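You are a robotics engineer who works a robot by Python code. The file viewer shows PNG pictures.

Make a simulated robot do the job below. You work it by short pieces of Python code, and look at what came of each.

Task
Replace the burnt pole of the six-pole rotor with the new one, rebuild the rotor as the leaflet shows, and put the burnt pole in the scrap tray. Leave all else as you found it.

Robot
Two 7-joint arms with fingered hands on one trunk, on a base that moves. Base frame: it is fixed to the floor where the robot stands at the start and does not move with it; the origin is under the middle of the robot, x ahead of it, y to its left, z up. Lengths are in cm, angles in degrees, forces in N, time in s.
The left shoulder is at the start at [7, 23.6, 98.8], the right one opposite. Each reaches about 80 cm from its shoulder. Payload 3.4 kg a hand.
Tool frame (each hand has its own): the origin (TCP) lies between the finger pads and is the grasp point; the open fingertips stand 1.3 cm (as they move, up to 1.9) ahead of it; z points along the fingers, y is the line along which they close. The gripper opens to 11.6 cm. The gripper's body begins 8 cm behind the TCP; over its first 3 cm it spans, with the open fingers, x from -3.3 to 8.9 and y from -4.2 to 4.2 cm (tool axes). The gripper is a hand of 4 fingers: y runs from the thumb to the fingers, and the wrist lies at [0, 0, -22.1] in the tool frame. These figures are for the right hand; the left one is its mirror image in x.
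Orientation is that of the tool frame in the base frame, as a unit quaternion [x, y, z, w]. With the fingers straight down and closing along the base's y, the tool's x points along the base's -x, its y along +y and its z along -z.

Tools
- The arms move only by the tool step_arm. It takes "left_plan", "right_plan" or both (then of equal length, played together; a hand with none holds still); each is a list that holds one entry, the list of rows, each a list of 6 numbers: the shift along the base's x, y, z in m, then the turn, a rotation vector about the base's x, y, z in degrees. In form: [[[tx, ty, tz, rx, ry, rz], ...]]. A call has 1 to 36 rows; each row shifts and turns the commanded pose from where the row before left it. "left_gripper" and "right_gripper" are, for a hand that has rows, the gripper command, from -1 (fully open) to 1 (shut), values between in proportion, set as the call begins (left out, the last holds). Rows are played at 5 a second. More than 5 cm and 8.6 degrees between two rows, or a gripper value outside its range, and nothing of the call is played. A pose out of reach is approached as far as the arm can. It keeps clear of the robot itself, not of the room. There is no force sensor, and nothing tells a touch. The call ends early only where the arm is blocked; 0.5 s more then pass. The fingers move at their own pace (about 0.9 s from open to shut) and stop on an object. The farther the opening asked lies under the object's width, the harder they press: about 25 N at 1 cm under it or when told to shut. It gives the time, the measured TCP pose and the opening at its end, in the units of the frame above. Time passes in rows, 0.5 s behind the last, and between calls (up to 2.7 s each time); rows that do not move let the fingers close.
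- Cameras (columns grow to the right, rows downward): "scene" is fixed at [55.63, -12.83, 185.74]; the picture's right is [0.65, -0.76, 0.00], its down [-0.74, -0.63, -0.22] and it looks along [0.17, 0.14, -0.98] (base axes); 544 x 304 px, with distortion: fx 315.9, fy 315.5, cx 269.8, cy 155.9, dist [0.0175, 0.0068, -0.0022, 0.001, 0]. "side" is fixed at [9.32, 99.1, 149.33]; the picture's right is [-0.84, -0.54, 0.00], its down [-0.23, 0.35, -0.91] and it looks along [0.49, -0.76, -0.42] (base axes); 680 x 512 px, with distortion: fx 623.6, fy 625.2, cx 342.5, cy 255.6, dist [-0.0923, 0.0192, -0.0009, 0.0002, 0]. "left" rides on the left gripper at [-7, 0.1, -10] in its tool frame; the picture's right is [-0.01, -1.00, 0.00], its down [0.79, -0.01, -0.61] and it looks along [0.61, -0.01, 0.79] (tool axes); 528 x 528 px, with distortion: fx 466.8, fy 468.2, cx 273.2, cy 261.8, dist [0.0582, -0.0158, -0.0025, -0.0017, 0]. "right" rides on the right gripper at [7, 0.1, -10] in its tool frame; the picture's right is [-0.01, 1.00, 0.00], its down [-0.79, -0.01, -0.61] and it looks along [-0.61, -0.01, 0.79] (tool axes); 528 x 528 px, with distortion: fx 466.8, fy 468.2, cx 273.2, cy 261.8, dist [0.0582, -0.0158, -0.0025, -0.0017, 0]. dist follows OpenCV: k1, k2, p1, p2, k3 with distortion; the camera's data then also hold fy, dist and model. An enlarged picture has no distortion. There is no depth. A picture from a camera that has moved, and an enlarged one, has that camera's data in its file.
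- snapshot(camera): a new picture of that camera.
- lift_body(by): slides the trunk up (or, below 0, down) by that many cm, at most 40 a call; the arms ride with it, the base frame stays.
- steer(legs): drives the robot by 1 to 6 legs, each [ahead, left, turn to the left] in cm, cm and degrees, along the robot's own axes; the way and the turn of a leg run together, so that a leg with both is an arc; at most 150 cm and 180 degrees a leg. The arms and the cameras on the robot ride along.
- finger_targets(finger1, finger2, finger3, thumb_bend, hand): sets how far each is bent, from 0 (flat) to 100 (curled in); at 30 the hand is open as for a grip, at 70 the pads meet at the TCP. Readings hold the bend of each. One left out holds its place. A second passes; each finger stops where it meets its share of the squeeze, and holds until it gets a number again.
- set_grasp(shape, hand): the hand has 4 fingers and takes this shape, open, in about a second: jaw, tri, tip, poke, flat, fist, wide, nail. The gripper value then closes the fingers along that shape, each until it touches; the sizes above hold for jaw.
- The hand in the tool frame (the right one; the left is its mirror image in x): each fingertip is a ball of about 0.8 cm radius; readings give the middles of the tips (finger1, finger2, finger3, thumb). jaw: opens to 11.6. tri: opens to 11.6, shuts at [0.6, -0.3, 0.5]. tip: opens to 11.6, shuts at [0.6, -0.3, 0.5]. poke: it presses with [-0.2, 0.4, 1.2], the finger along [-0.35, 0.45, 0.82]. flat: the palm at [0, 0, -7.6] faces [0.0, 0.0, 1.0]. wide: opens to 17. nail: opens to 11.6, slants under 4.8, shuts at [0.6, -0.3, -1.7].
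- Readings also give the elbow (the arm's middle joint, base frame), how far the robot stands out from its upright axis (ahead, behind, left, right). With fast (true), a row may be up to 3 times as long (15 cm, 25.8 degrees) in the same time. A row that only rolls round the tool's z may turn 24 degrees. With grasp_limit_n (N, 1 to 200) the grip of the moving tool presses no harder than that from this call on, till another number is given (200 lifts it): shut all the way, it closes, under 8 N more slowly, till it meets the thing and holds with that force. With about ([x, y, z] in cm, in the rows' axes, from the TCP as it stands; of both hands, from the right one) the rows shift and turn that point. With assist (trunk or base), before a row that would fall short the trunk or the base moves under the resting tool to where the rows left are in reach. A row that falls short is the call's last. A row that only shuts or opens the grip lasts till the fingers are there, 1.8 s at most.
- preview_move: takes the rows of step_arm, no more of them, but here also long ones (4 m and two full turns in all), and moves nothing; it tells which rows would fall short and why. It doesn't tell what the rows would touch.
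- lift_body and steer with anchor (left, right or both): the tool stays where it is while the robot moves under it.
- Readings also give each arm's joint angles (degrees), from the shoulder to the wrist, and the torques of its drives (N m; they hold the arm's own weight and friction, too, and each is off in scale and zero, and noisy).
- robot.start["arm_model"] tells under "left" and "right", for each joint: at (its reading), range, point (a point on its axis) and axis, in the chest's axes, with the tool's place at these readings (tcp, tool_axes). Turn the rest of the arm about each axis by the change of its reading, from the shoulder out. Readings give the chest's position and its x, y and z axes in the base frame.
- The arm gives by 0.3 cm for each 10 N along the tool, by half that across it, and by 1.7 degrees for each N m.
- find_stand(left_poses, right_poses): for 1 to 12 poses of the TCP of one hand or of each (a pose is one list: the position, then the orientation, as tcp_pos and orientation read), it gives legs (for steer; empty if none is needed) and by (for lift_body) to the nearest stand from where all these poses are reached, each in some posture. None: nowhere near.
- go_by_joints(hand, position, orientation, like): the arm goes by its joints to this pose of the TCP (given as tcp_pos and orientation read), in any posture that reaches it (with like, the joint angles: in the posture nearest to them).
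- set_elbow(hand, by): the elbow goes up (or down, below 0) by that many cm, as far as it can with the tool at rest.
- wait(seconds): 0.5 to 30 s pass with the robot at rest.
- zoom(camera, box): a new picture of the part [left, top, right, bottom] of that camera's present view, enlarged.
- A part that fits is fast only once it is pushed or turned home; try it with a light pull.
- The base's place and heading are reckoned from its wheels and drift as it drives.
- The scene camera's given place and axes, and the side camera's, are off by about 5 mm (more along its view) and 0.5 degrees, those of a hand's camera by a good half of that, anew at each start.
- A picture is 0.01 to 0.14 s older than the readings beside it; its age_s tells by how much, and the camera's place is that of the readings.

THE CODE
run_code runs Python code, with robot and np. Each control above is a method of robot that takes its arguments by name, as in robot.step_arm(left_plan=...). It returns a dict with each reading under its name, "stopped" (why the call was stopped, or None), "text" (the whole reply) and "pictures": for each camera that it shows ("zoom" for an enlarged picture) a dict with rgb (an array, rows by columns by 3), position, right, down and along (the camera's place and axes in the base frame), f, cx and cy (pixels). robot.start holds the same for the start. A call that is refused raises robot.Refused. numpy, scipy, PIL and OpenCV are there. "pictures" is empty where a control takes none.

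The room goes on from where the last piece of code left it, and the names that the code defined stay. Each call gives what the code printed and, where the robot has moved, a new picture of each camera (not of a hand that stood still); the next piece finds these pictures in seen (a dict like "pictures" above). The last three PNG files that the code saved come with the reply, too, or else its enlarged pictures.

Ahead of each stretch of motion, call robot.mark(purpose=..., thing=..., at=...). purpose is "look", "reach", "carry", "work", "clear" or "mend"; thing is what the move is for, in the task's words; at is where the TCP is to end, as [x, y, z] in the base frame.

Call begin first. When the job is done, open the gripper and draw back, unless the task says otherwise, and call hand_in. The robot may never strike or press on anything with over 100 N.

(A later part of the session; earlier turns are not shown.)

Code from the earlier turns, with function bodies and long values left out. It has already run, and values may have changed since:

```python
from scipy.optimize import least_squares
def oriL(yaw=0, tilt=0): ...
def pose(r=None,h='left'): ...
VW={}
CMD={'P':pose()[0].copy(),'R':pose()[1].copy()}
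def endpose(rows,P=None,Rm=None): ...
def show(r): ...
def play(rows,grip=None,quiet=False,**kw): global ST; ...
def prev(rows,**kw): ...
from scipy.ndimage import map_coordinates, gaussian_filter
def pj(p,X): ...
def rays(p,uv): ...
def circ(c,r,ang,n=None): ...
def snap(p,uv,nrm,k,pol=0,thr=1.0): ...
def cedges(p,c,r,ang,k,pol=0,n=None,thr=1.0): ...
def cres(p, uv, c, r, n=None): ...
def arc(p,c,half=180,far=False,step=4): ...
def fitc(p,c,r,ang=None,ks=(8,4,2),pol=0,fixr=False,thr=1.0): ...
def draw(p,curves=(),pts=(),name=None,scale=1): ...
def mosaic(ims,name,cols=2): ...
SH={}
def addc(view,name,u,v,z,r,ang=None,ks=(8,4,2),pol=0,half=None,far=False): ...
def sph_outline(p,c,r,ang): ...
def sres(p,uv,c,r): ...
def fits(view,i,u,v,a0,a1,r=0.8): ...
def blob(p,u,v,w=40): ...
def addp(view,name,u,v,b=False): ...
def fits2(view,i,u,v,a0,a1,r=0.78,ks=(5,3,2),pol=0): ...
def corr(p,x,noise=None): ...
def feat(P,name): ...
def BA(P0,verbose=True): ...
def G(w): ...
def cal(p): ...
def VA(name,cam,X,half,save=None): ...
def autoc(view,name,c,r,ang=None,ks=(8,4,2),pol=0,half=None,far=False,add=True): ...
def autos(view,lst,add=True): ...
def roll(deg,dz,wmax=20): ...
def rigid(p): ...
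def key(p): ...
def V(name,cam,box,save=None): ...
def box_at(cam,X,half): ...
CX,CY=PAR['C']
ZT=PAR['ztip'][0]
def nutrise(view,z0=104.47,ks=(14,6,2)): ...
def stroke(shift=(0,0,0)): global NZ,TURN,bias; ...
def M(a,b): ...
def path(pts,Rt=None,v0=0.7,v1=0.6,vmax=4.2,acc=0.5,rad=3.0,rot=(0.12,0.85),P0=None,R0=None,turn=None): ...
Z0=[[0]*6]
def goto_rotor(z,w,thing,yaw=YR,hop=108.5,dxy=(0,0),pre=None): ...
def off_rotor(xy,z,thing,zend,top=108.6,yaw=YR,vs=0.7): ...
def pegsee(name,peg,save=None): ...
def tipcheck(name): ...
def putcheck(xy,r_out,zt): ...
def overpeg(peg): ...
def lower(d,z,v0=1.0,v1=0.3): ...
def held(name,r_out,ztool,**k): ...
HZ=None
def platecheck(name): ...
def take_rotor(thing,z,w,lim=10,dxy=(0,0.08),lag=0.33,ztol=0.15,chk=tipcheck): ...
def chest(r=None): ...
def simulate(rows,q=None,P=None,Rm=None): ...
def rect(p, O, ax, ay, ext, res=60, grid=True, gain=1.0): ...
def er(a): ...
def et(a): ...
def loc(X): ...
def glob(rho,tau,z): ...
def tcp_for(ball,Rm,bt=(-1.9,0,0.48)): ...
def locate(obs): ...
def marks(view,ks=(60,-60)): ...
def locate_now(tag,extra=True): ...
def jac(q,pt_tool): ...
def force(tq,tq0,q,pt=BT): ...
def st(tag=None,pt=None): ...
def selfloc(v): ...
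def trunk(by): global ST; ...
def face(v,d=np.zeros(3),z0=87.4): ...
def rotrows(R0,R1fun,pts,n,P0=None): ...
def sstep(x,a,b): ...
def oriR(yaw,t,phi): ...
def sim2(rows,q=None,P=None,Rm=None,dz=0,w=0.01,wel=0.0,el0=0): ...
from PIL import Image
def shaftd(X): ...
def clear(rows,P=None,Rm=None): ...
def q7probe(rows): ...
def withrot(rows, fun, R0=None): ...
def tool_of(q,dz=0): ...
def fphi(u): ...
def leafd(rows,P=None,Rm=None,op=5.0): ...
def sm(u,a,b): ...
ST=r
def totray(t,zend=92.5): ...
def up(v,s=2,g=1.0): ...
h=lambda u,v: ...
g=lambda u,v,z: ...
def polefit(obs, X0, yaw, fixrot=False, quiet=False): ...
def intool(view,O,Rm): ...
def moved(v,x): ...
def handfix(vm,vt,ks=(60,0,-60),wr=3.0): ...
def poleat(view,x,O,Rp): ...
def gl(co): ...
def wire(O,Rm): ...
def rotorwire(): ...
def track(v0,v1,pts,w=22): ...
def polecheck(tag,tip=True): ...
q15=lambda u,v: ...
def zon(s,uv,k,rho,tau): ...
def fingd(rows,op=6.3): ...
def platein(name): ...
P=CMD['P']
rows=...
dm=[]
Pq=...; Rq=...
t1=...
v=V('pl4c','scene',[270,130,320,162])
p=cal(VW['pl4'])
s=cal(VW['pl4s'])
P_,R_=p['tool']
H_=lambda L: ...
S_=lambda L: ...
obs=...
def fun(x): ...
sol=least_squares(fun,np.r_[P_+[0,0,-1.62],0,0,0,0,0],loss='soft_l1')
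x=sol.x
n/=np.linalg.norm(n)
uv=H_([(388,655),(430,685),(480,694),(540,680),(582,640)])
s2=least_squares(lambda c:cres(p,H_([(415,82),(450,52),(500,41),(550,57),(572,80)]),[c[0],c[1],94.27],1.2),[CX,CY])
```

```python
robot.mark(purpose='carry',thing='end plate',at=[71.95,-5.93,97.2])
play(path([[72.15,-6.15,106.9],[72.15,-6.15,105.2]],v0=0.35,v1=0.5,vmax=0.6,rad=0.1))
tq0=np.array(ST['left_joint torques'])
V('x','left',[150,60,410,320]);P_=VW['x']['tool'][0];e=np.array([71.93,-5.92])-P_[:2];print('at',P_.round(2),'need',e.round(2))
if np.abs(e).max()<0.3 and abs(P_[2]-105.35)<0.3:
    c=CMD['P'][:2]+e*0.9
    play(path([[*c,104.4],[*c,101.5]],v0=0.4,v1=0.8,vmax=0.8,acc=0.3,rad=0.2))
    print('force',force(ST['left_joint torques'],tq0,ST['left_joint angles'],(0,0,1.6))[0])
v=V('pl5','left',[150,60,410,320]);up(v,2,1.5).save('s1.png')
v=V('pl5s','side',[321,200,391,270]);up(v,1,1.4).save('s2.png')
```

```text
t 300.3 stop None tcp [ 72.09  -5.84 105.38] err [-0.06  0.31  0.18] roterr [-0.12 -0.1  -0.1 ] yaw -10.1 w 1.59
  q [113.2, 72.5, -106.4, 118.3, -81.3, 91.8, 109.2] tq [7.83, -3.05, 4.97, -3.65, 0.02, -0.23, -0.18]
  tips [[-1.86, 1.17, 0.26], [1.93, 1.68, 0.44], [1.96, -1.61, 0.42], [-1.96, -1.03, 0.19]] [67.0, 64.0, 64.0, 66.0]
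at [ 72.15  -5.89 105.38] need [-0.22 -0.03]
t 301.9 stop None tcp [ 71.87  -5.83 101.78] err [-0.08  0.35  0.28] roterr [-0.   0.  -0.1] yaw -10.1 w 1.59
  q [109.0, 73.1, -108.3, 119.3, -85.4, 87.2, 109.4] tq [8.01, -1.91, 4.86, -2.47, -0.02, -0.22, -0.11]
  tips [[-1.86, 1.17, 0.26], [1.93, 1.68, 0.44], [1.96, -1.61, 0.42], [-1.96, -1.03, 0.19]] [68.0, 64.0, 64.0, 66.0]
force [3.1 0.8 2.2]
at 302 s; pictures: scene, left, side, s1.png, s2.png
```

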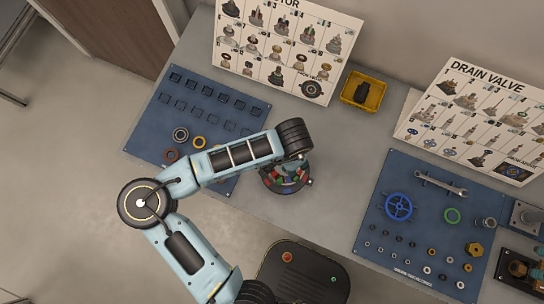

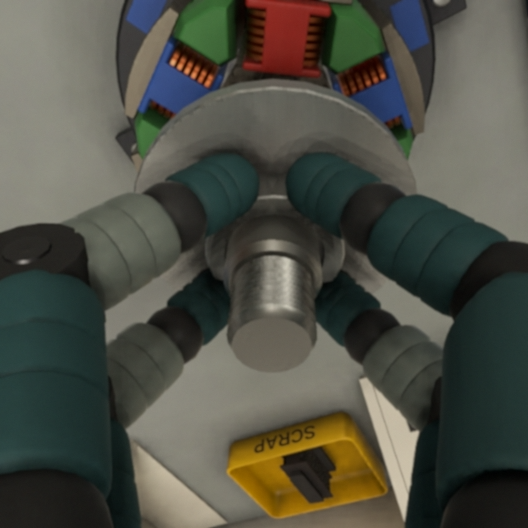

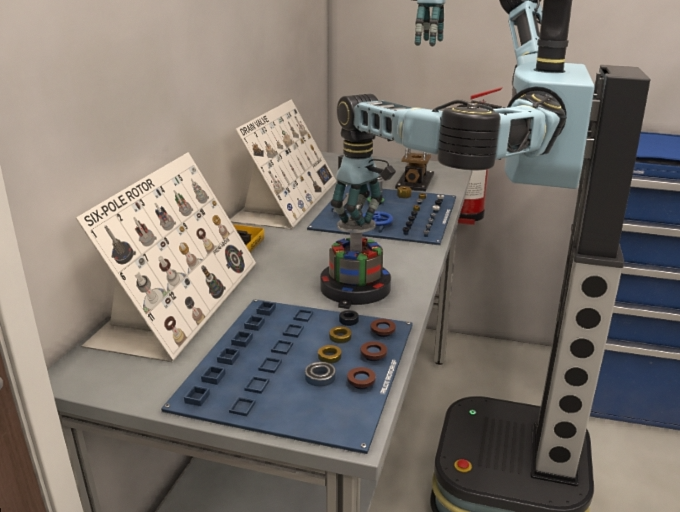

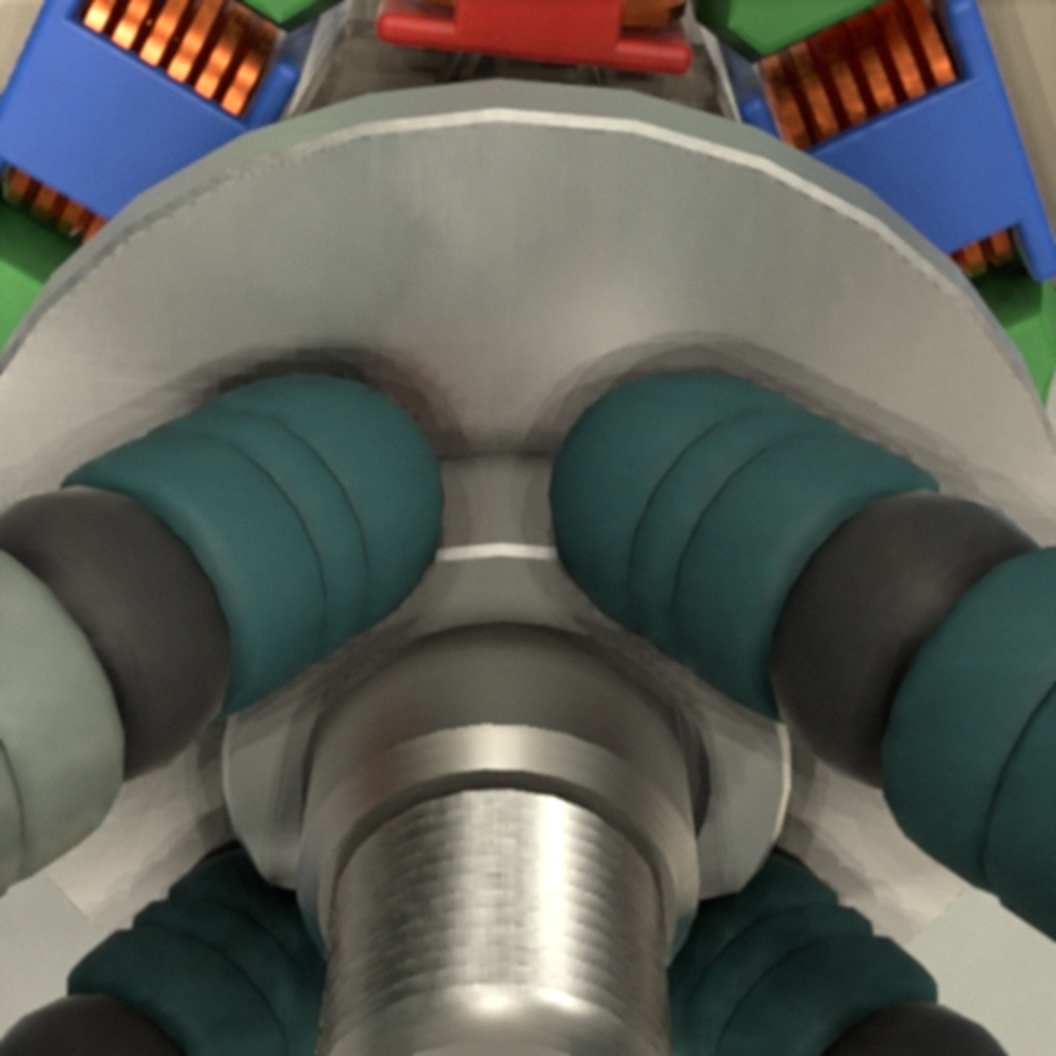

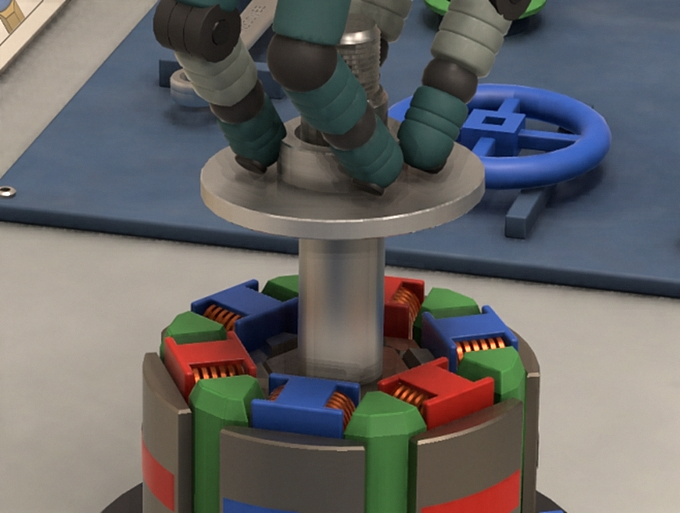

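```python
play(path([[CMD['P'][0]+0.03,CMD['P'][1]-0.03,96.88]],v0=0.8,v1=0.3,vmax=1.3,acc=0.3))
print('force',force(ST['left_joint torques'],tq0,ST['left_joint angles'],(0,0,1.6))[0])
if ST['left_tcp_pos'][2]<97.4:
    robot.mark(purpose='clear',thing='end plate',at=[71.95,-5.93,108.0])
    play(Z0,grip=G(4.4))
    platecheck('pl6');draw(VW['pl6'],pts=SH['pl6'],name='s1.png')
v=V('pl6s','side',[321,210,391,280]);up(v,1,1.4).save('s2.png')
v=V('mat_s','side',[290,295,410,400]);up(v,1,1.3).resize((1020,770),Image.BICUBIC).save('s3.png')
```

```text
t 303.7 stop None tcp [71.9  -6.02 97.24] err [-0.08  0.19  0.36] roterr [-0.12 -0.1   0.02] yaw -10.0 w 1.56
  q [103.4, 72.6, -110.8, 119.0, -90.4, 81.0, 110.0] tq [7.6, -1.37, 4.69, -2.38, -0.01, -0.33, -0.21]
  tips [[-1.86, 1.17, 0.26], [1.93, 1.68, 0.44], [1.96, -1.61, 0.42], [-1.96, -1.03, 0.19]] [68.0, 64.0, 64.0, 66.0]
force [3.9 0.6 2.4]
t 305.0 stop None tcp [71.91 -6.03 97.2 ] err [-0.07  0.18  0.32] roterr [-0.01 -0.11 -0.1 ] yaw -10.1 w 4.45
  q [103.4, 72.6, -110.8, 119.1, -90.5, 81.0, 110.0] tq [7.91, -2.04, 4.73, -2.29, 0.1, -0.19, -0.16]
  tips [[-1.83, 3.04, 0.54], [1.94, 2.98, 0.41], [1.87, -2.97, 0.38], [-1.82, -3.01, 0.45]] [55.0, 55.0, 55.0, 55.0]
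pl6 plate [72.15 -5.96 95.5 ] 49 0.51 by size [72.15 -5.96 95.5 ] -> true tcp [71.94 -5.97 97.2 ] avg read [71.98 -5.92 97.2 ]
at 305 s; pictures: scene, left, side, s1.png, s2.png, s3.png
```

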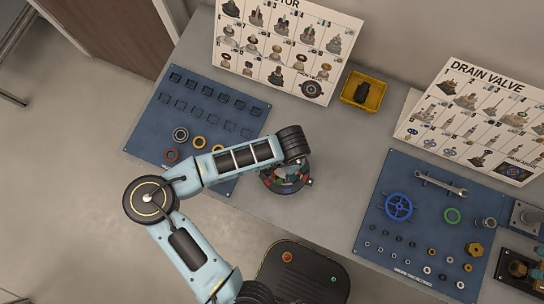

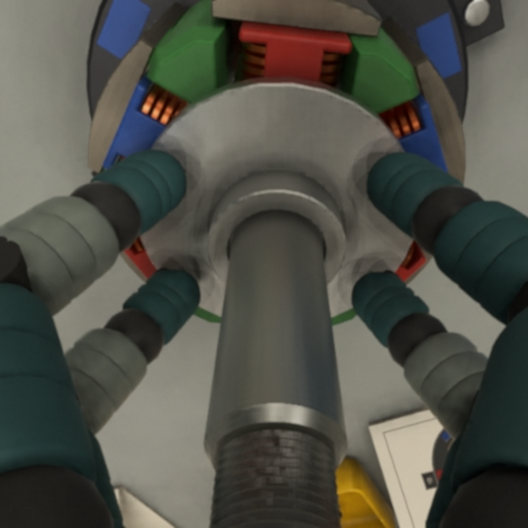

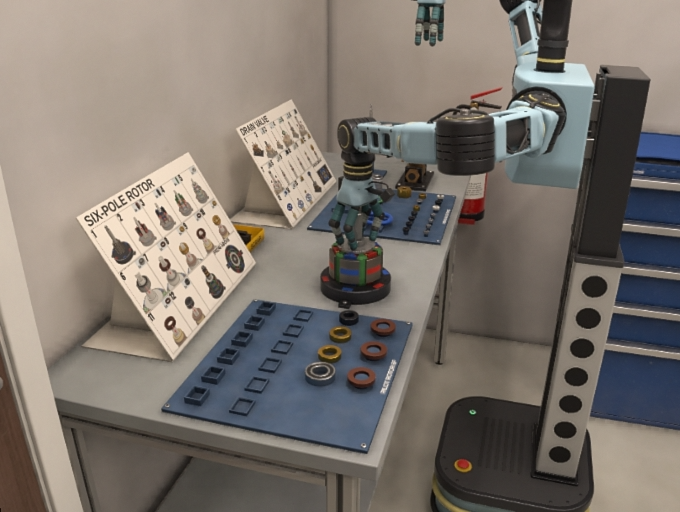

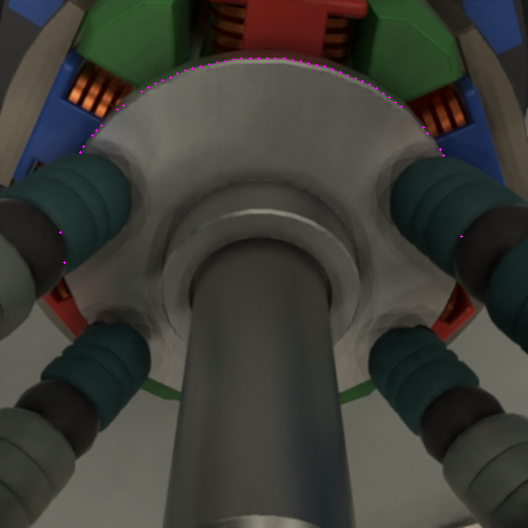

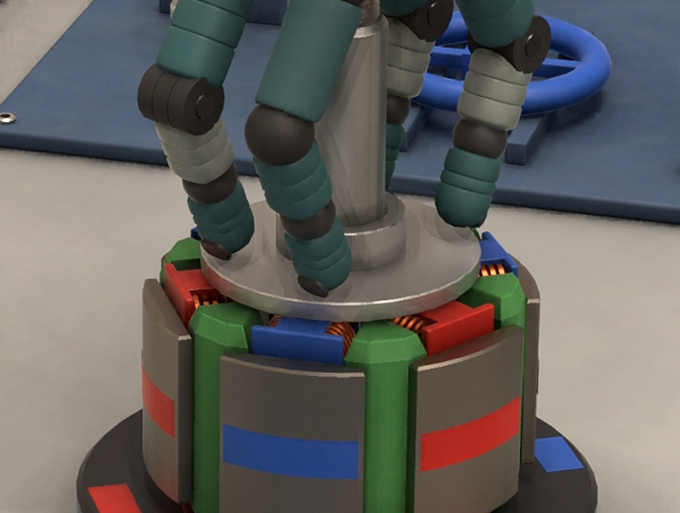

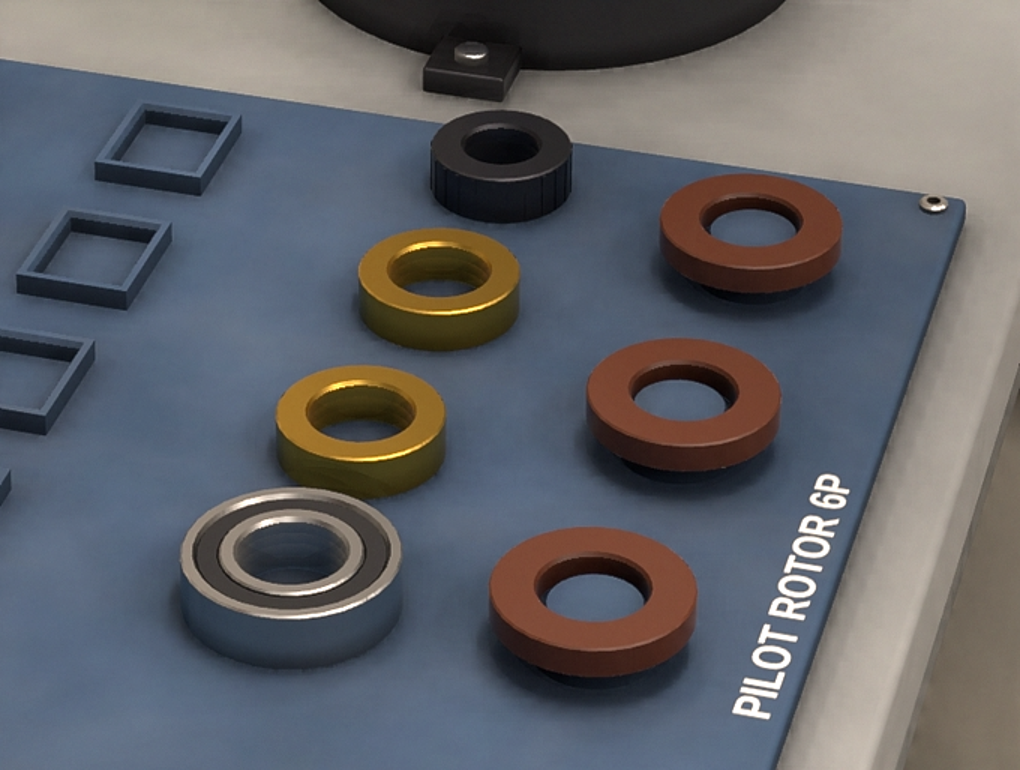

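```python
s=cal(VW['mat_s'])
PARTS={'bearing':dict(xy=(59.2,27.0),top=87.09,r=2.6,zg=87.2,w=5.4,seat=98.19,hgt=1.41),
'brown1':dict(xy=(52.3,24.58),top=87.32,r=2.4,zg=87.4,w=5.2,seat=99.0,hgt=0.82),
'brass1':dict(xy=(61.2,20.7),top=86.94,r=2.1,zg=87.15,w=4.6,seat=100.26,hgt=1.26),
'brown2':dict(xy=(54.76,16.43),top=87.32,r=2.4,zg=87.4,w=5.2,seat=101.08,hgt=0.82),
'brass2':dict(xy=(63.0,14.2),top=86.94,r=2.1,zg=87.15,w=4.6,seat=102.33,hgt=1.26),
'brown3':dict(xy=(57.2,8.25),top=87.32,r=2.4,zg=87.4,w=5.2,seat=103.15,hgt=0.82),
'nut':dict(xy=(65.0,8.2),top=87.0,r=1.9,zg=87.15,w=4.2,seat=104.47,hgt=1.32)}
E=[]
for k,d in PARTS.items():
    c=np.array([*d['xy'],d['top']-0.04]);f=fitc(s,c,d['r'],ang=arc(s,c,100,True,4),ks=(12,6,3),fixr=True);E.append(f['uv']);d['side']=f['c'][:2];print(k,d['xy'],f['c'].round(2),f['n'],round(f['rms'],2))
draw(s,pts=E,name='s2.png')
def ringin(name,d,ztool=None):
    # ring's top centre in the tool frame
    P_,R_=pose();c=np.array([*d['xy'],d['top']]) if ztool is None else P_+R_@[0,0,ztool]
    VA(name,'left',c,150);p=cal(VW[name]);P_,R_=p['tool']
    if ztool is not None: c=P_+R_@[0,0,ztool]
    a0=np.degrees(np.arctan2(*(p['position']-c)[1::-1]));ang=a0+np.r_[np.arange(66,116,2.),np.arange(152,209,2.),np.arange(246,296,2.)]
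    f=fitc(p,c,d['r']-0.02,ang=ang,ks=(22,10,4,2.5),fixr=True);SH[name]=[f['uv']];t=R_.T@(f['c']-P_)
    s_=least_squares(lambda x:cres(p,f['uv'],x,d['r']-0.02),f['c'])
    print(name,'ring',f['c'].round(2),'in tool',t.round(2),f['n'],round(f['rms'],2),'by size',(R_.T@(s_.x-P_)).round(2));return t,f
def fetch(k,comp=(0.15,-0.15)):
    d=PARTS[k];xy=(np.array(d['xy'])+d['side'])/2;d['xy']=tuple(xy);P=CMD['P'];x,y=xy+comp
    robot.mark(purpose='reach',thing=d.get('name',k),at=[float(xy[0]),float(xy[1]),d['zg']])
    rows=path([[P[0],P[1],109.6],[x,y,103],[x,y,d['zg']-0.2]],Rt=oriL(16.5),rad=[2.2,7],v0=0.9,v1=0.45,acc=0.45,rot=(0.3,0.8))
    Pq,Rq=CMD['P'].copy(),CMD['R'].copy()
    for w in rows:
        Pq,Rq=endpose([w],Pq,Rq);dd=np.hypot(*(Pq-P)[:2]);assert dd<0.25 or dd>7.5 or Pq[2]>106.6,(Pq,dd)
    play(rows,grip=G(d['w']));t,f=ringin('R',d);draw(VW['R'],pts=SH['R'],name='s1.png');return t
PARTS['bearing']['name']='bearing'
for k in('brown1','brown2','brown3'): PARTS[k]['name']='brown ring'
for k in('brass1','brass2'): PARTS[k]['name']='brass ring'
PARTS['nut']['name']='nut'
t=fetch('bearing')
```

```text
bearing (59.2, 27.0) [58.9  27.02 87.05] 27 0.48
brown1 (52.3, 24.58) [52.43 24.38 87.28] 51 0.28
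brass1 (61.2, 20.7) [61.21 20.77 86.9 ] 51 0.43
brown2 (54.76, 16.43) [54.76 16.17 87.28] 51 0.33
brass2 (63.0, 14.2) [63.15 14.18 86.9 ] 51 0.41
brown3 (57.2, 8.25) [57.31  8.18 87.28] 44 0.36
nut (65.0, 8.2) [65.17  7.93 86.96] 50 0.38
t 309.4 stop None tcp [59.09 27.02 87.15] err [-0.11  0.16  0.15] roterr [ 0.23  0.03 -0.06] yaw 16.4 w 5.36
  q [86.0, 82.9, -112.6, 61.0, -77.0, 66.5, 66.5] tq [5.37, 0.24, 3.47, -3.74, 0.16, -0.23, -0.2]
  tips [[-1.85, 3.48, 0.5], [1.93, 3.47, 0.37], [1.9, -3.48, 0.42], [-1.86, -3.46, 0.54]] [52.0, 52.0, 51.0, 51.0]
R ring [59.24 26.81 87.09] in tool [0.03 0.29 0.04] 48 0.36 by size [-0.    0.29  0.  ]
at 309 s; pictures: scene, left, side, s2.png, s1.png
```

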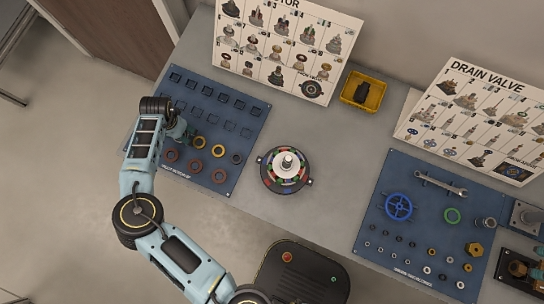

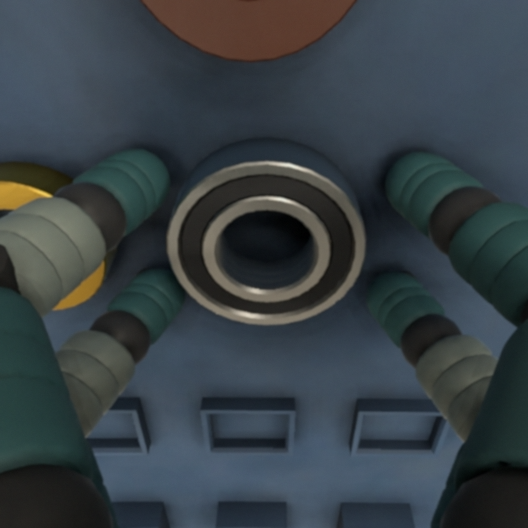

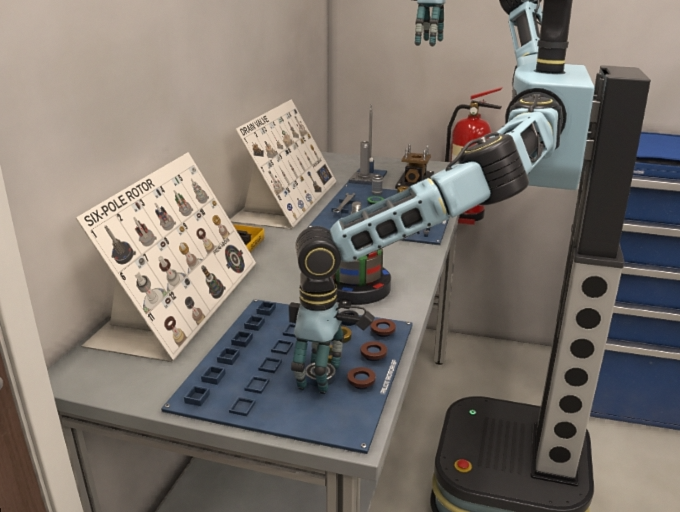

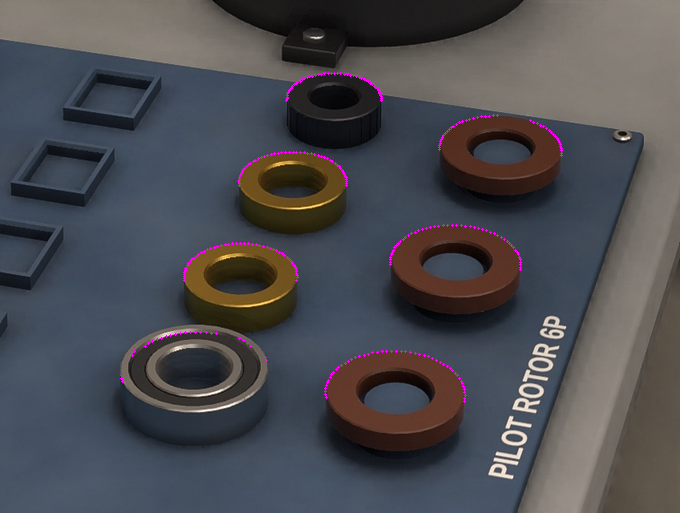

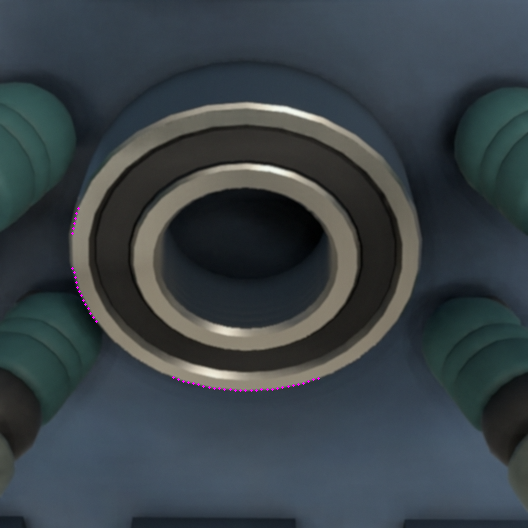

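```python
def grab(t,lim=12,dz=0.0):
    d=CMD['R']@np.array([t[0],t[1],0]);d=d*(np.hypot(*t[:2])>0.15)+[0,0,dz]
    rows=[list(np.r_[d/100,0,0,0])]+Z0*3 if np.abs(d).max()>0.01 else Z0
    return play(rows,grip=1,grasp_limit_n=lim)
def bring(k,t,comp=(0.17,0.15),gap=0.75):
    d=PARTS[k];P=CMD['P'];low=t[2]+d['hgt'];zh=ZT+gap+low;off=(CMD['R']@np.array([t[0],t[1],0]))[:2]
    x,y=np.array([CX,CY])-off+comp
    robot.mark(purpose='carry',thing=d['name'],at=[CX,CY,float(d['seat']+t[2])])
    mid=np.array([x,y])+(P[:2]-[x,y])/np.linalg.norm(P[:2]-[x,y])*7.5
    rows=path([[P[0],P[1],97],[*mid,109.3],[x,y,109.3],[x,y,zh-0.05]],v0=0.55,v1=0.4,vmax=3.8,acc=0.45,rad=[5,4,2,2])
    Pq,Rq=CMD['P'].copy(),CMD['R'].copy()
    for w in rows:
        Pq,Rq=endpose([w],Pq,Rq);dd=np.hypot(Pq[0]-CX,Pq[1]-CY);assert (dd>11.5 or Pq[2]>98.5) and (dd>9 or Pq[2]>104) and (dd>7 or Pq[2]>106.6),(Pq,dd)
    play(rows)
    t2,f=ringin('R',d,t[2]);P_,R_=VW['R']['tool'];c=P_+R_@t2
    VA('Rs','side',[CX,CY,105],26);s=cal(VW['Rs']);A=np.arange(0,360,3.)
    draw(s,curves=[circ(c,d['r'],A),circ(c-[0,0,d['hgt']],d['r'],A),circ([CX,CY,102.55],1.2,A)],name='s2.png');draw(VW['R'],pts=SH['R'],name='s1.png')
    print('ring over shaft: off',(c[:2]-[CX,CY]).round(2),'gap',round(c[2]-d['hgt']-ZT,2));return t2,c
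grab(t,12)
t1,f=ringin('R',PARTS['bearing'],0.03)
if np.hypot(*t1[:2])<0.4: t2,c=bring('bearing',t1)
```

```text
t 310.9 stop None tcp [59.37 26.72 87.18] err [0.05 0.13 0.18] roterr [-0.11 -0.02  0.05] yaw 16.6 w 3.49
  q [86.0, 83.2, -112.5, 61.9, -77.3, 66.5, 67.2] tq [4.87, 1.06, 3.08, -4.13, -0.18, -0.4, -0.16]
  tips [[-1.9, 2.65, 0.54], [1.88, 2.48, 0.44], [1.9, -2.22, 0.39], [-1.89, -2.42, 0.42]] [57.0, 58.0, 60.0, 58.0]
R ring [59.37 26.71 87.17] in tool [0.03 0.09 0.03] 46 0.45 by size [-0.03  0.1  -0.03]
t 315.2 stop None tcp [ 72.18  -5.6  107.06] err [-0.05  0.17  0.17] roterr [0.21 0.15 0.18] yaw 16.7 w 3.54
  q [104.5, 72.4, -93.5, 116.9, -81.6, 97.3, 135.8] tq [8.13, -1.57, 5.42, -3.17, 0.1, -0.13, -0.14]
  tips [[-1.9, 2.7, 0.44], [1.85, 2.42, 0.38], [1.9, -2.22, 0.39], [-1.89, -2.42, 0.42]] [57.0, 59.0, 60.0, 58.0]
R ring [ 72.59  -5.33 106.95] in tool [ 0.43 -0.03  0.03] 28 0.62 by size [ 0.43 -0.03  0.03]
ring over shaft: off [0.48 0.67] gap 0.79
at 315 s; pictures: scene, left, side, s2.png, s1.png
```

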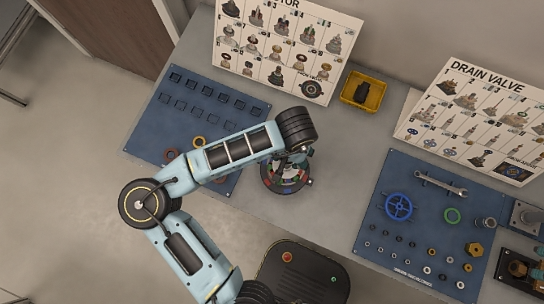

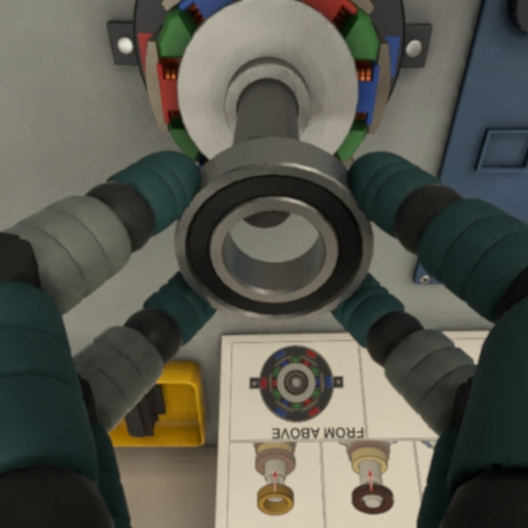

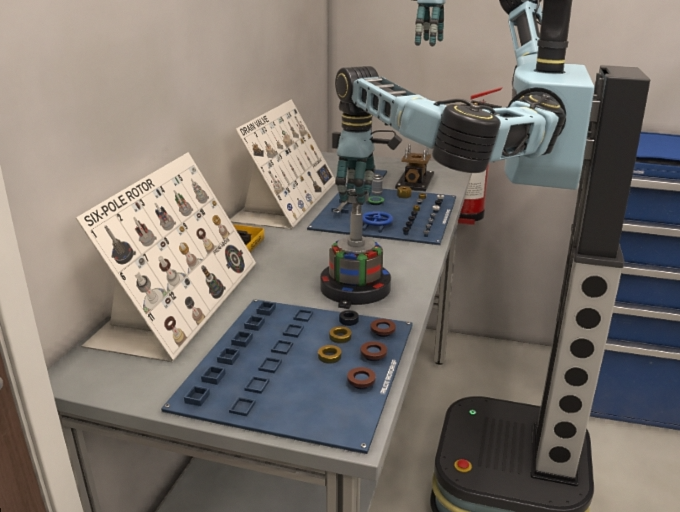

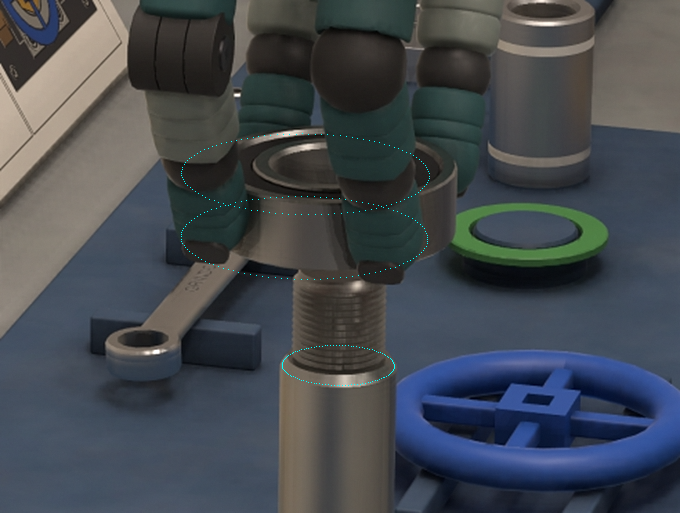

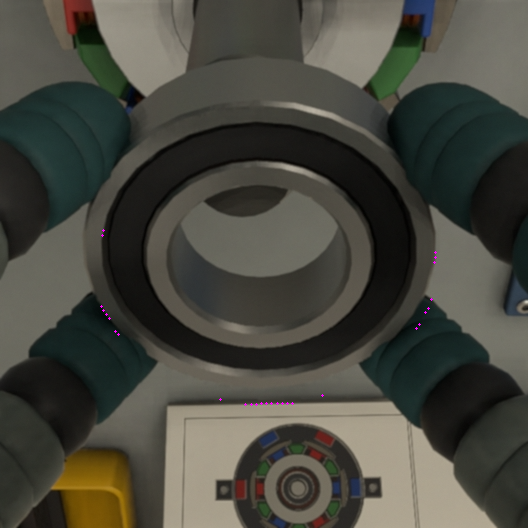

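```python
def ringfit(view,circles,c,ks=(10,5,3,2),wt=0.3,n=None):
    # circles: (r, dz, angle ranges from the near side, polarity); centre and tilt free
    p=cal(VW[view]);x=np.r_[c,0,0] if n is None else np.r_[c,n[:2]/n[2]];a0=np.degrees(np.arctan2(*(p['position']-c)[1::-1]))
    def nn(x): n=np.array([x[3],x[4],1.]);return n/np.linalg.norm(n)
    for k in ks:
        Es=[cedges(p,x[:3]+nn(x)*dz,r_,a0+np.concatenate([np.arange(a,b,2.) for a,b in rg]),k,pol,n=nn(x)) for r_,dz,rg,pol in circles]
        f=lambda x:np.r_[np.concatenate([cres(p,e,x[:3]+nn(x)*dz,r_,nn(x)) for e,(r_,dz,_,_) in zip(Es,circles) if len(e)]),wt*np.degrees(x[3:5])]
        s_=least_squares(f,x,loss='cauchy',f_scale=max(0.6,k/5));x=s_.x
    res=s_.fun[:-2];ok=np.abs(res)<1.3;P_,R_=p['tool'];SH[view]=[np.concatenate([e for e in Es if len(e)])[ok]]
    print(view,'centre',x[:3].round(2),'in tool',(R_.T@(x[:3]-P_)).round(2),'tilt',np.degrees(x[3:5]).round(1),ok.sum(),'/',len(ok),'rms',np.sqrt(np.mean(res[ok]**2)).round(2))
    return x[:3],nn(x)
p=cal(VW['R']);P_,R_=p['tool']
ob=[(np.array([(86,240),(435,243),(262,379),(262,103),(150,340),(372,340)]),None,0),(np.array([(262,58),(200,68),(325,68)]),None,-1.37),(np.array([(105,243),(414,246),(260,123),(260,368)]),1,0),(np.array([(144,252),(374,254),(260,160),(258,346)]),2,0),(np.array([(258,277),(205,262),(312,262)]),3,-1.33)]
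def fun(x):
    n=np.array([x[3],x[4],1.]);n/=np.linalg.norm(n);rr={None:2.59,1:x[5],2:x[6],3:1.29}
    return np.concatenate([cres(p,uv.astype(float),x[:3]+n*dz,rr[k],n) for uv,k,dz in ob])
sol=least_squares(fun,np.r_[P_,0,0,2.27,1.69]);x=sol.x;print(x[:3].round(2),(R_.T@(x[:3]-P_)).round(2),np.degrees(x[3:5]).round(1),x[5:].round(2),sol.fun.round(1))
n=np.array([x[3],x[4],1.]);n/=np.linalg.norm(n);print('bore bottom',(x[:3]-1.41*n).round(2))
s2=least_squares(lambda c:cres(p,np.array([(205,202),(225,212),(245,216),(270,208),(288,190.)]),[c[0],c[1],ZT],0.865),[CX,CY]);print('tip',s2.x.round(2),s2.fun.round(1))
def shaftfrom(name):
    v=V(name,'left',[134,0,414,280]);p=cal(v);c0=np.array([CX,CY,95.5])
    f=fitc(p,c0,4.09,ang=arc(p,c0,125,False,2),ks=(14,6,2),fixr=True,pol=-1);SH[name]=[f['uv']];print('plate seen at',f['c'].round(2),f['n'],round(f['rms'],2));return f['c'][:2]
shaftfrom('Rp');draw(VW['Rp'],pts=SH['Rp'],name='s1.png')
```

```text
[ 72.2   -5.54 106.87] [-0.01  0.06  0.11] [1.  0.3] [2.31 1.73] [-0.9 -2.4  1.7  0.8  7.4  6.  -1.4 -1.1 -2.9 -1.1 -0.6  1.3  0.7 -0.4
  0.9  1.1 -2.2 -4.5 -6.3 -4.9]
bore bottom [ 72.18  -5.55 105.46]
tip [72.02 -5.92] [-0.3  0.8 -0.6  0.2 -0. ]
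plate seen at [72.08 -5.9  95.5 ] 73 0.63
at 315 s; pictures: s1.png
```

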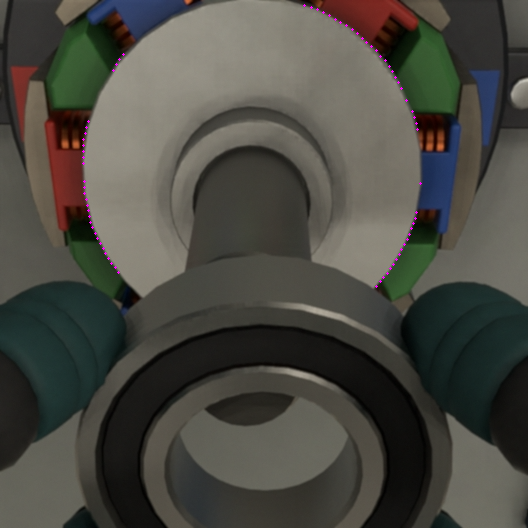

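```python
def seat(k,corr,t,wopen=None):
    d=PARTS[k];P=CMD['P'];V('x','left',[134,0,414,280]);P0=VW['x']['tool'][0];goal=P0[:2]+corr
    c=P[:2]+corr*1.1;zin=ZT-0.9+t[2]+d['hgt']
    play(path([[*c,P[2]-0.45],[*c,zin-0.2]],v0=0.35,v1=0.55,vmax=0.6,rad=0.1))
    tq=np.array(ST['left_joint torques']);V('x','left',[134,0,414,280]);P1=VW['x']['tool'][0];e=goal-P1[:2];print('at',P1.round(2),'need',e.round(2))
    assert np.abs(e).max()<0.33 and P1[2]<zin+0.25
    c=CMD['P'][:2]+e*0.8*(np.abs(e)>0.08);zs=d['seat']+t[2]-0.25;L=CMD['P'][2]-zs
    play(path([[*c,CMD['P'][2]-min(0.5,L/2)],[*c,zs]],v0=0.5,v1=0.3,vmax=1.2,acc=0.2,rad=0.1))
    print('force',force(ST['left_joint torques'],tq,ST['left_joint angles'],(0,0,0.5))[0])
    dz=ST['left_tcp_pos'][2]-(d['seat']+t[2]);print('above seat',round(dz,2))
    if dz<0.3:
        robot.mark(purpose='clear',thing=d['name'],at=[CX,CY,108.0])
        play(Z0,grip=G(wopen or d['w']))
    v=V('Z','left',[114,60,434,380]);up(v,1,1.3).save('s1.png');v=VA('Zs','side',[CX,CY,d['seat']+0.5],34);s=cal(v);A=np.arange(0,360,3.)
    s['rgb']=np.clip(s['rgb']*1.3,0,255).astype(np.uint8);draw(s,curves=[circ([CX,CY,d['seat']],d['r'],A)],name='s2.png')
seat('bearing',np.array([-0.13,-0.36]),np.array([0,0.06,0.1]))
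```

```text
t 316.7 stop None tcp [ 71.89  -6.01 105.41] err [-0.2   0.16  0.25] roterr [0.21 0.15 0.18] yaw 16.7 w 3.56
  q [102.8, 73.0, -94.3, 118.4, -83.2, 95.3, 136.4] tq [8.15, -1.13, 5.28, -2.82, 0.08, -0.16, -0.15]
  tips [[-1.9, 2.7, 0.44], [1.85, 2.42, 0.38], [1.9, -2.22, 0.39], [-1.89, -2.42, 0.42]] [57.0, 59.0, 60.0, 58.0]
at [ 71.93  -5.89 105.47] need [0.13 0.05]
t 319.6 stop None tcp [72.21 -5.87 98.17] err [0.02 0.3  0.13] roterr [0.21 0.15 0.18] yaw 16.7 w 3.46
  q [94.3, 73.2, -98.5, 119.0, -91.4, 85.7, 136.7] tq [7.1, -1.05, 4.03, -1.18, 0.53, 0.13, -0.13]
  tips [[-1.9, 2.65, 0.37], [1.85, 2.42, 0.38], [1.9, -2.22, 0.39], [-1.89, -2.52, 0.47]] [57.0, 59.0, 60.0, 58.0]
force [ 3.3  3.2 -0.4]
above seat -0.12
t 320.8 stop None tcp [72.16 -5.92 98.18] err [-0.03  0.25  0.14] roterr [0.21 0.15 0.18] yaw 16.7 w 5.48
  q [94.3, 73.1, -98.5, 119.0, -91.3, 85.7, 136.7] tq [7.44, -0.25, 4.61, -1.87, 0.04, -0.21, -0.1]
  tips [[-1.91, 3.6, 0.38], [1.87, 3.46, 0.36], [1.89, -3.63, 0.43], [-1.89, -3.53, 0.53]] [51.0, 51.0, 51.0, 51.0]
at 321 s; pictures: scene, left, side, s1.png, s2.png
```

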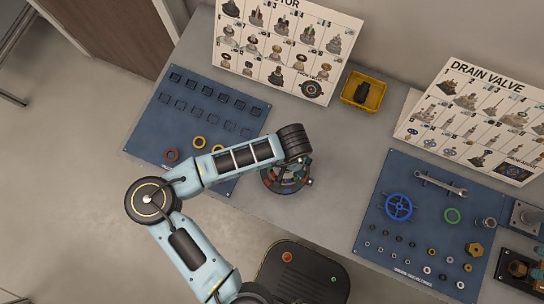

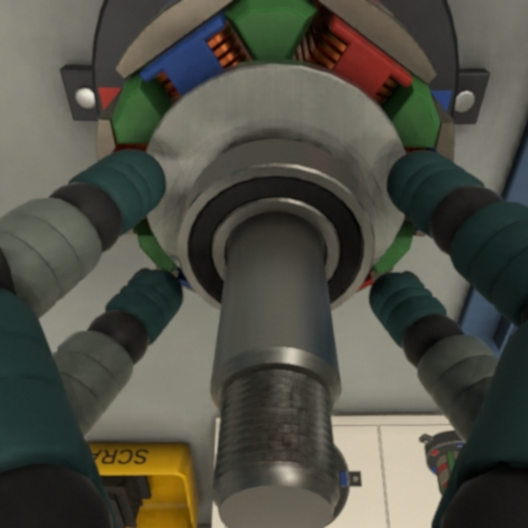

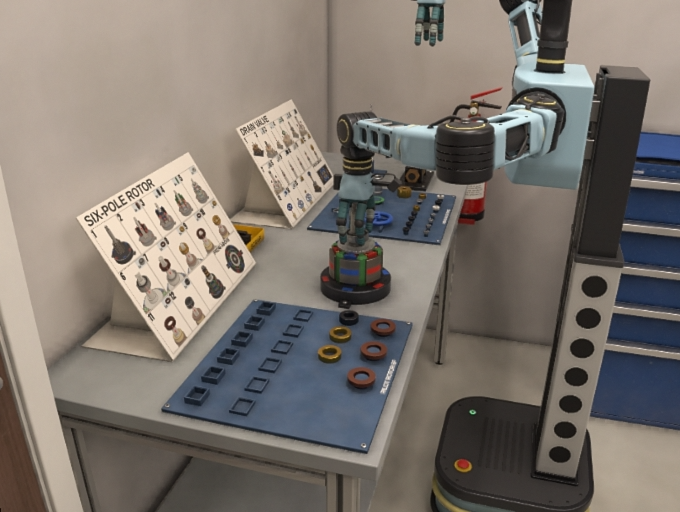

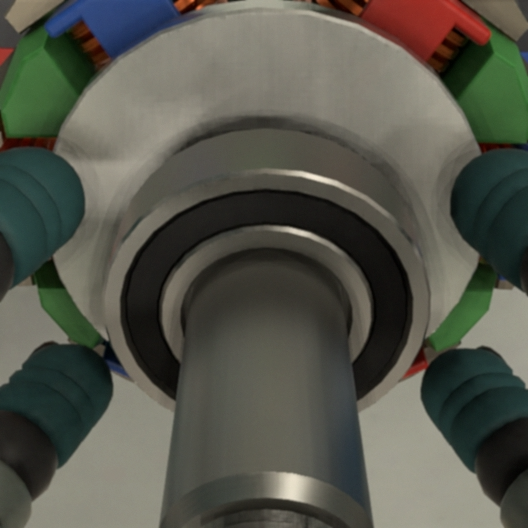

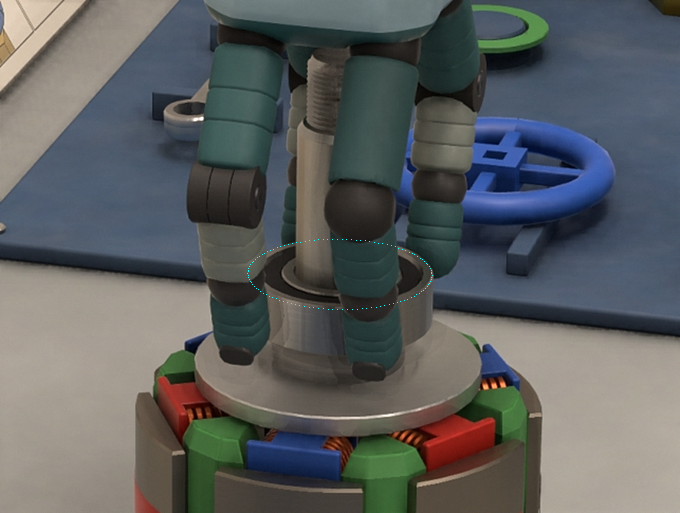

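```python
def chroma(view):
    a=gaussian_filter(VW[view]['rgb'].astype(float),(1,1,0));c=(a[...,0]-a[...,2])/(a.sum(2)+20)*300
    VW[view]['_s']=np.dstack([c,c,c])
def ringin(name,d,ztool=None,t0=(0,0)):
    P_,R_=pose();c=np.array([*d['xy'],d['top']]) if ztool is None else P_+R_@[t0[0],t0[1],ztool]
    VA(name,'left',c,150);chroma(name);P_,R_=VW[name]['tool']
    if ztool is not None: c=P_+R_@[t0[0],t0[1],ztool]
    r_,hg=d['r'],d['hgt']
    C=[(r_-0.02,-0.03,[(80,114),(156,205),(247,281)],-1),(r_-0.02,-hg+0.03,[(-24,25)],-1)]
    if ztool is not None: C+=[(1.29,-0.06,[(-40,41)],1),(1.29,-hg+0.06,[(145,216)],1)]
    c,n=ringfit(name,C,c,ks=(24,12,5,3,2),wt=1.0 if ztool is not None else 6)
    return R_.T@(c-P_),n
PARTS['brown1']['zg']=87.56
t=fetch('brown1',comp=(0.15,-0.2))
```

```text
t 325.3 stop None tcp [52.49 24.7  87.51] err [-0.03  0.42  0.15] roterr [0.21 0.15 0.18] yaw 16.7 w 5.18
  q [88.9, 99.4, -111.5, 78.9, -85.4, 67.7, 69.5] tq [3.03, -0.27, 4.22, -3.05, 0.03, -0.22, -0.13]
  tips [[-1.96, 3.34, 0.38], [1.84, 3.45, 0.4], [1.95, -3.41, 0.38], [-1.9, -3.41, 0.47]] [53.0, 52.0, 52.0, 52.0]
R centre [52.35 24.55 87.38] in tool [-0.22  0.09  0.06] tilt [-0.  0.] 84 / 84 rms 0.28
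at 325 s; pictures: scene, left, side, s1.png
```

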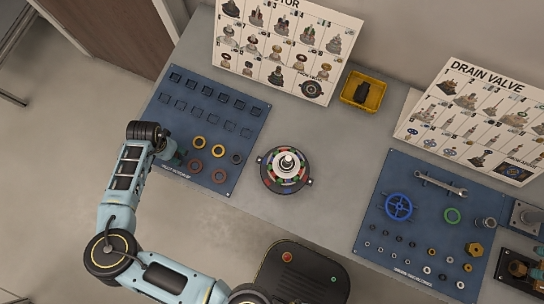

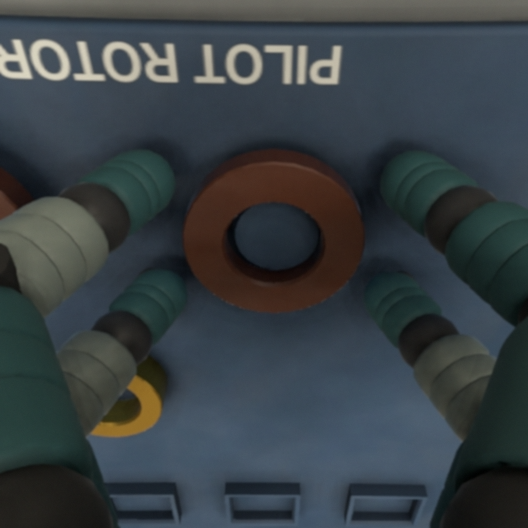

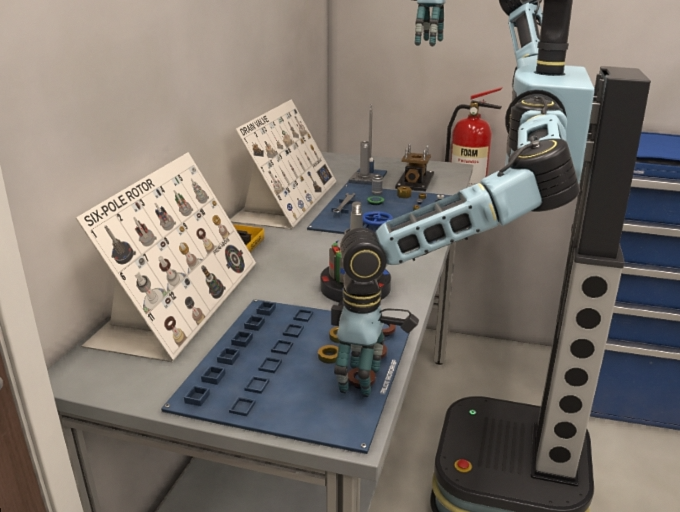

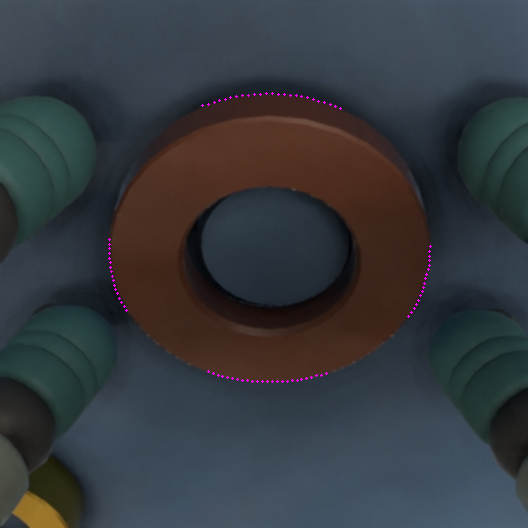

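```python
def bring(k,t,comp=(0.1,-0.22),gap=0.7):
    d=PARTS[k];P=CMD['P'];low=t[2]+d['hgt'];zh=max(ZT+gap+low,106.6);off=(CMD['R']@np.array([t[0],t[1],0]))[:2]
    x,y=np.array([CX,CY])-off+comp
    robot.mark(purpose='carry',thing=d['name'],at=[CX,CY,float(d['seat']+t[2])])
    mid=np.array([x,y])+(P[:2]-[x,y])/np.linalg.norm(P[:2]-[x,y])*7.5
    rows=path([[P[0],P[1],97],[*mid,109.3],[x,y,109.3],[x,y,zh-0.12]],v0=0.55,v1=0.4,vmax=3.8,acc=0.45,rad=[5,4,2,2])
    Pq,Rq=CMD['P'].copy(),CMD['R'].copy()
    for w in rows:
        Pq,Rq=endpose([w],Pq,Rq);dd=np.hypot(Pq[0]-CX,Pq[1]-CY);assert (dd>11.5 or Pq[2]>98.5) and (dd>9 or Pq[2]>103.5) and (dd>7 or Pq[2]>106.4),(Pq,dd)
    play(rows);return over(k,t)
def over(k,t):
    d=PARTS[k];t2,n=ringin('R',d,t[2],t[:2]);P_,R_=VW['R']['tool'];c=P_+R_@t2;sh=shaftfrom('Rp');sh=(sh+[CX,CY])/2 if np.abs(sh-[CX,CY]).max()>0.25 else sh
    VA('Rs','side',[CX,CY,105],26);s=cal(VW['Rs']);A=np.arange(0,360,3.)
    draw(s,curves=[circ(c,d['r'],A,n),circ(c-n*d['hgt'],d['r'],A,n),circ([CX,CY,102.55],1.2,A)],name='s2.png')
    mosaic([draw(VW['R'],pts=SH['R']),draw(VW['Rp'],pts=SH['Rp'])],'s1.png',2)
    corr=sh-(c-n*d['hgt']/2)[:2];print('ring over shaft: corr',corr.round(2),'gap',round(c[2]-d['hgt']-ZT,2));return t2,corr
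grab(t,12,dz=0.15)
t1,n=ringin('R',PARTS['brown1'],0.2)
if np.hypot(*t1[:2])<0.4: t2,corr=bring('brown1',t1)
```

```text
t 326.8 stop None tcp [52.16 24.41 87.6 ] err [-0.17  0.28  0.09] roterr [0.21 0.15 0.18] yaw 16.7 w 3.05
  q [88.8, 100.3, -111.2, 80.0, -85.9, 67.8, 69.8] tq [3.37, 0.3, 4.49, -2.72, 0.21, -0.2, -0.15]
  tips [[-1.86, 2.19, 0.4], [1.93, 2.44, 0.39], [1.93, -2.38, 0.47], [-1.86, -2.07, 0.37]] [61.0, 59.0, 59.0, 60.0]
R centre [52.36 24.53 87.46] in tool [0.16 0.01 0.1 ] tilt [-2.2 -1.7] 130 / 136 rms 0.43
t 331.2 stop None tcp [ 71.98  -5.97 106.51] err [-0.07  0.29  0.03] roterr [0.21 0.15 0.18] yaw 16.7 w 2.98
  q [93.4, 72.3, -82.2, 118.0, -84.1, 99.3, 137.1] tq [7.57, 0.11, 4.78, -2.44, 0.01, -0.26, -0.13]
  tips [[-1.82, 2.12, 0.38], [1.88, 2.29, 0.37], [1.87, -2.29, 0.42], [-1.9, -2.01, 0.37]] [61.0, 59.0, 60.0, 60.0]
R centre [ 72.31  -6.01 106.25] in tool [0.24 0.02 0.17] tilt [-2.8 -1.4] 112 / 132 rms 0.52
plate seen at [72.16 -6.   95.5 ] 82 0.59
ring over shaft: corr [-0.17 -0.  ] gap 0.68
at 331 s; pictures: scene, left, side, s2.png, s1.png
```

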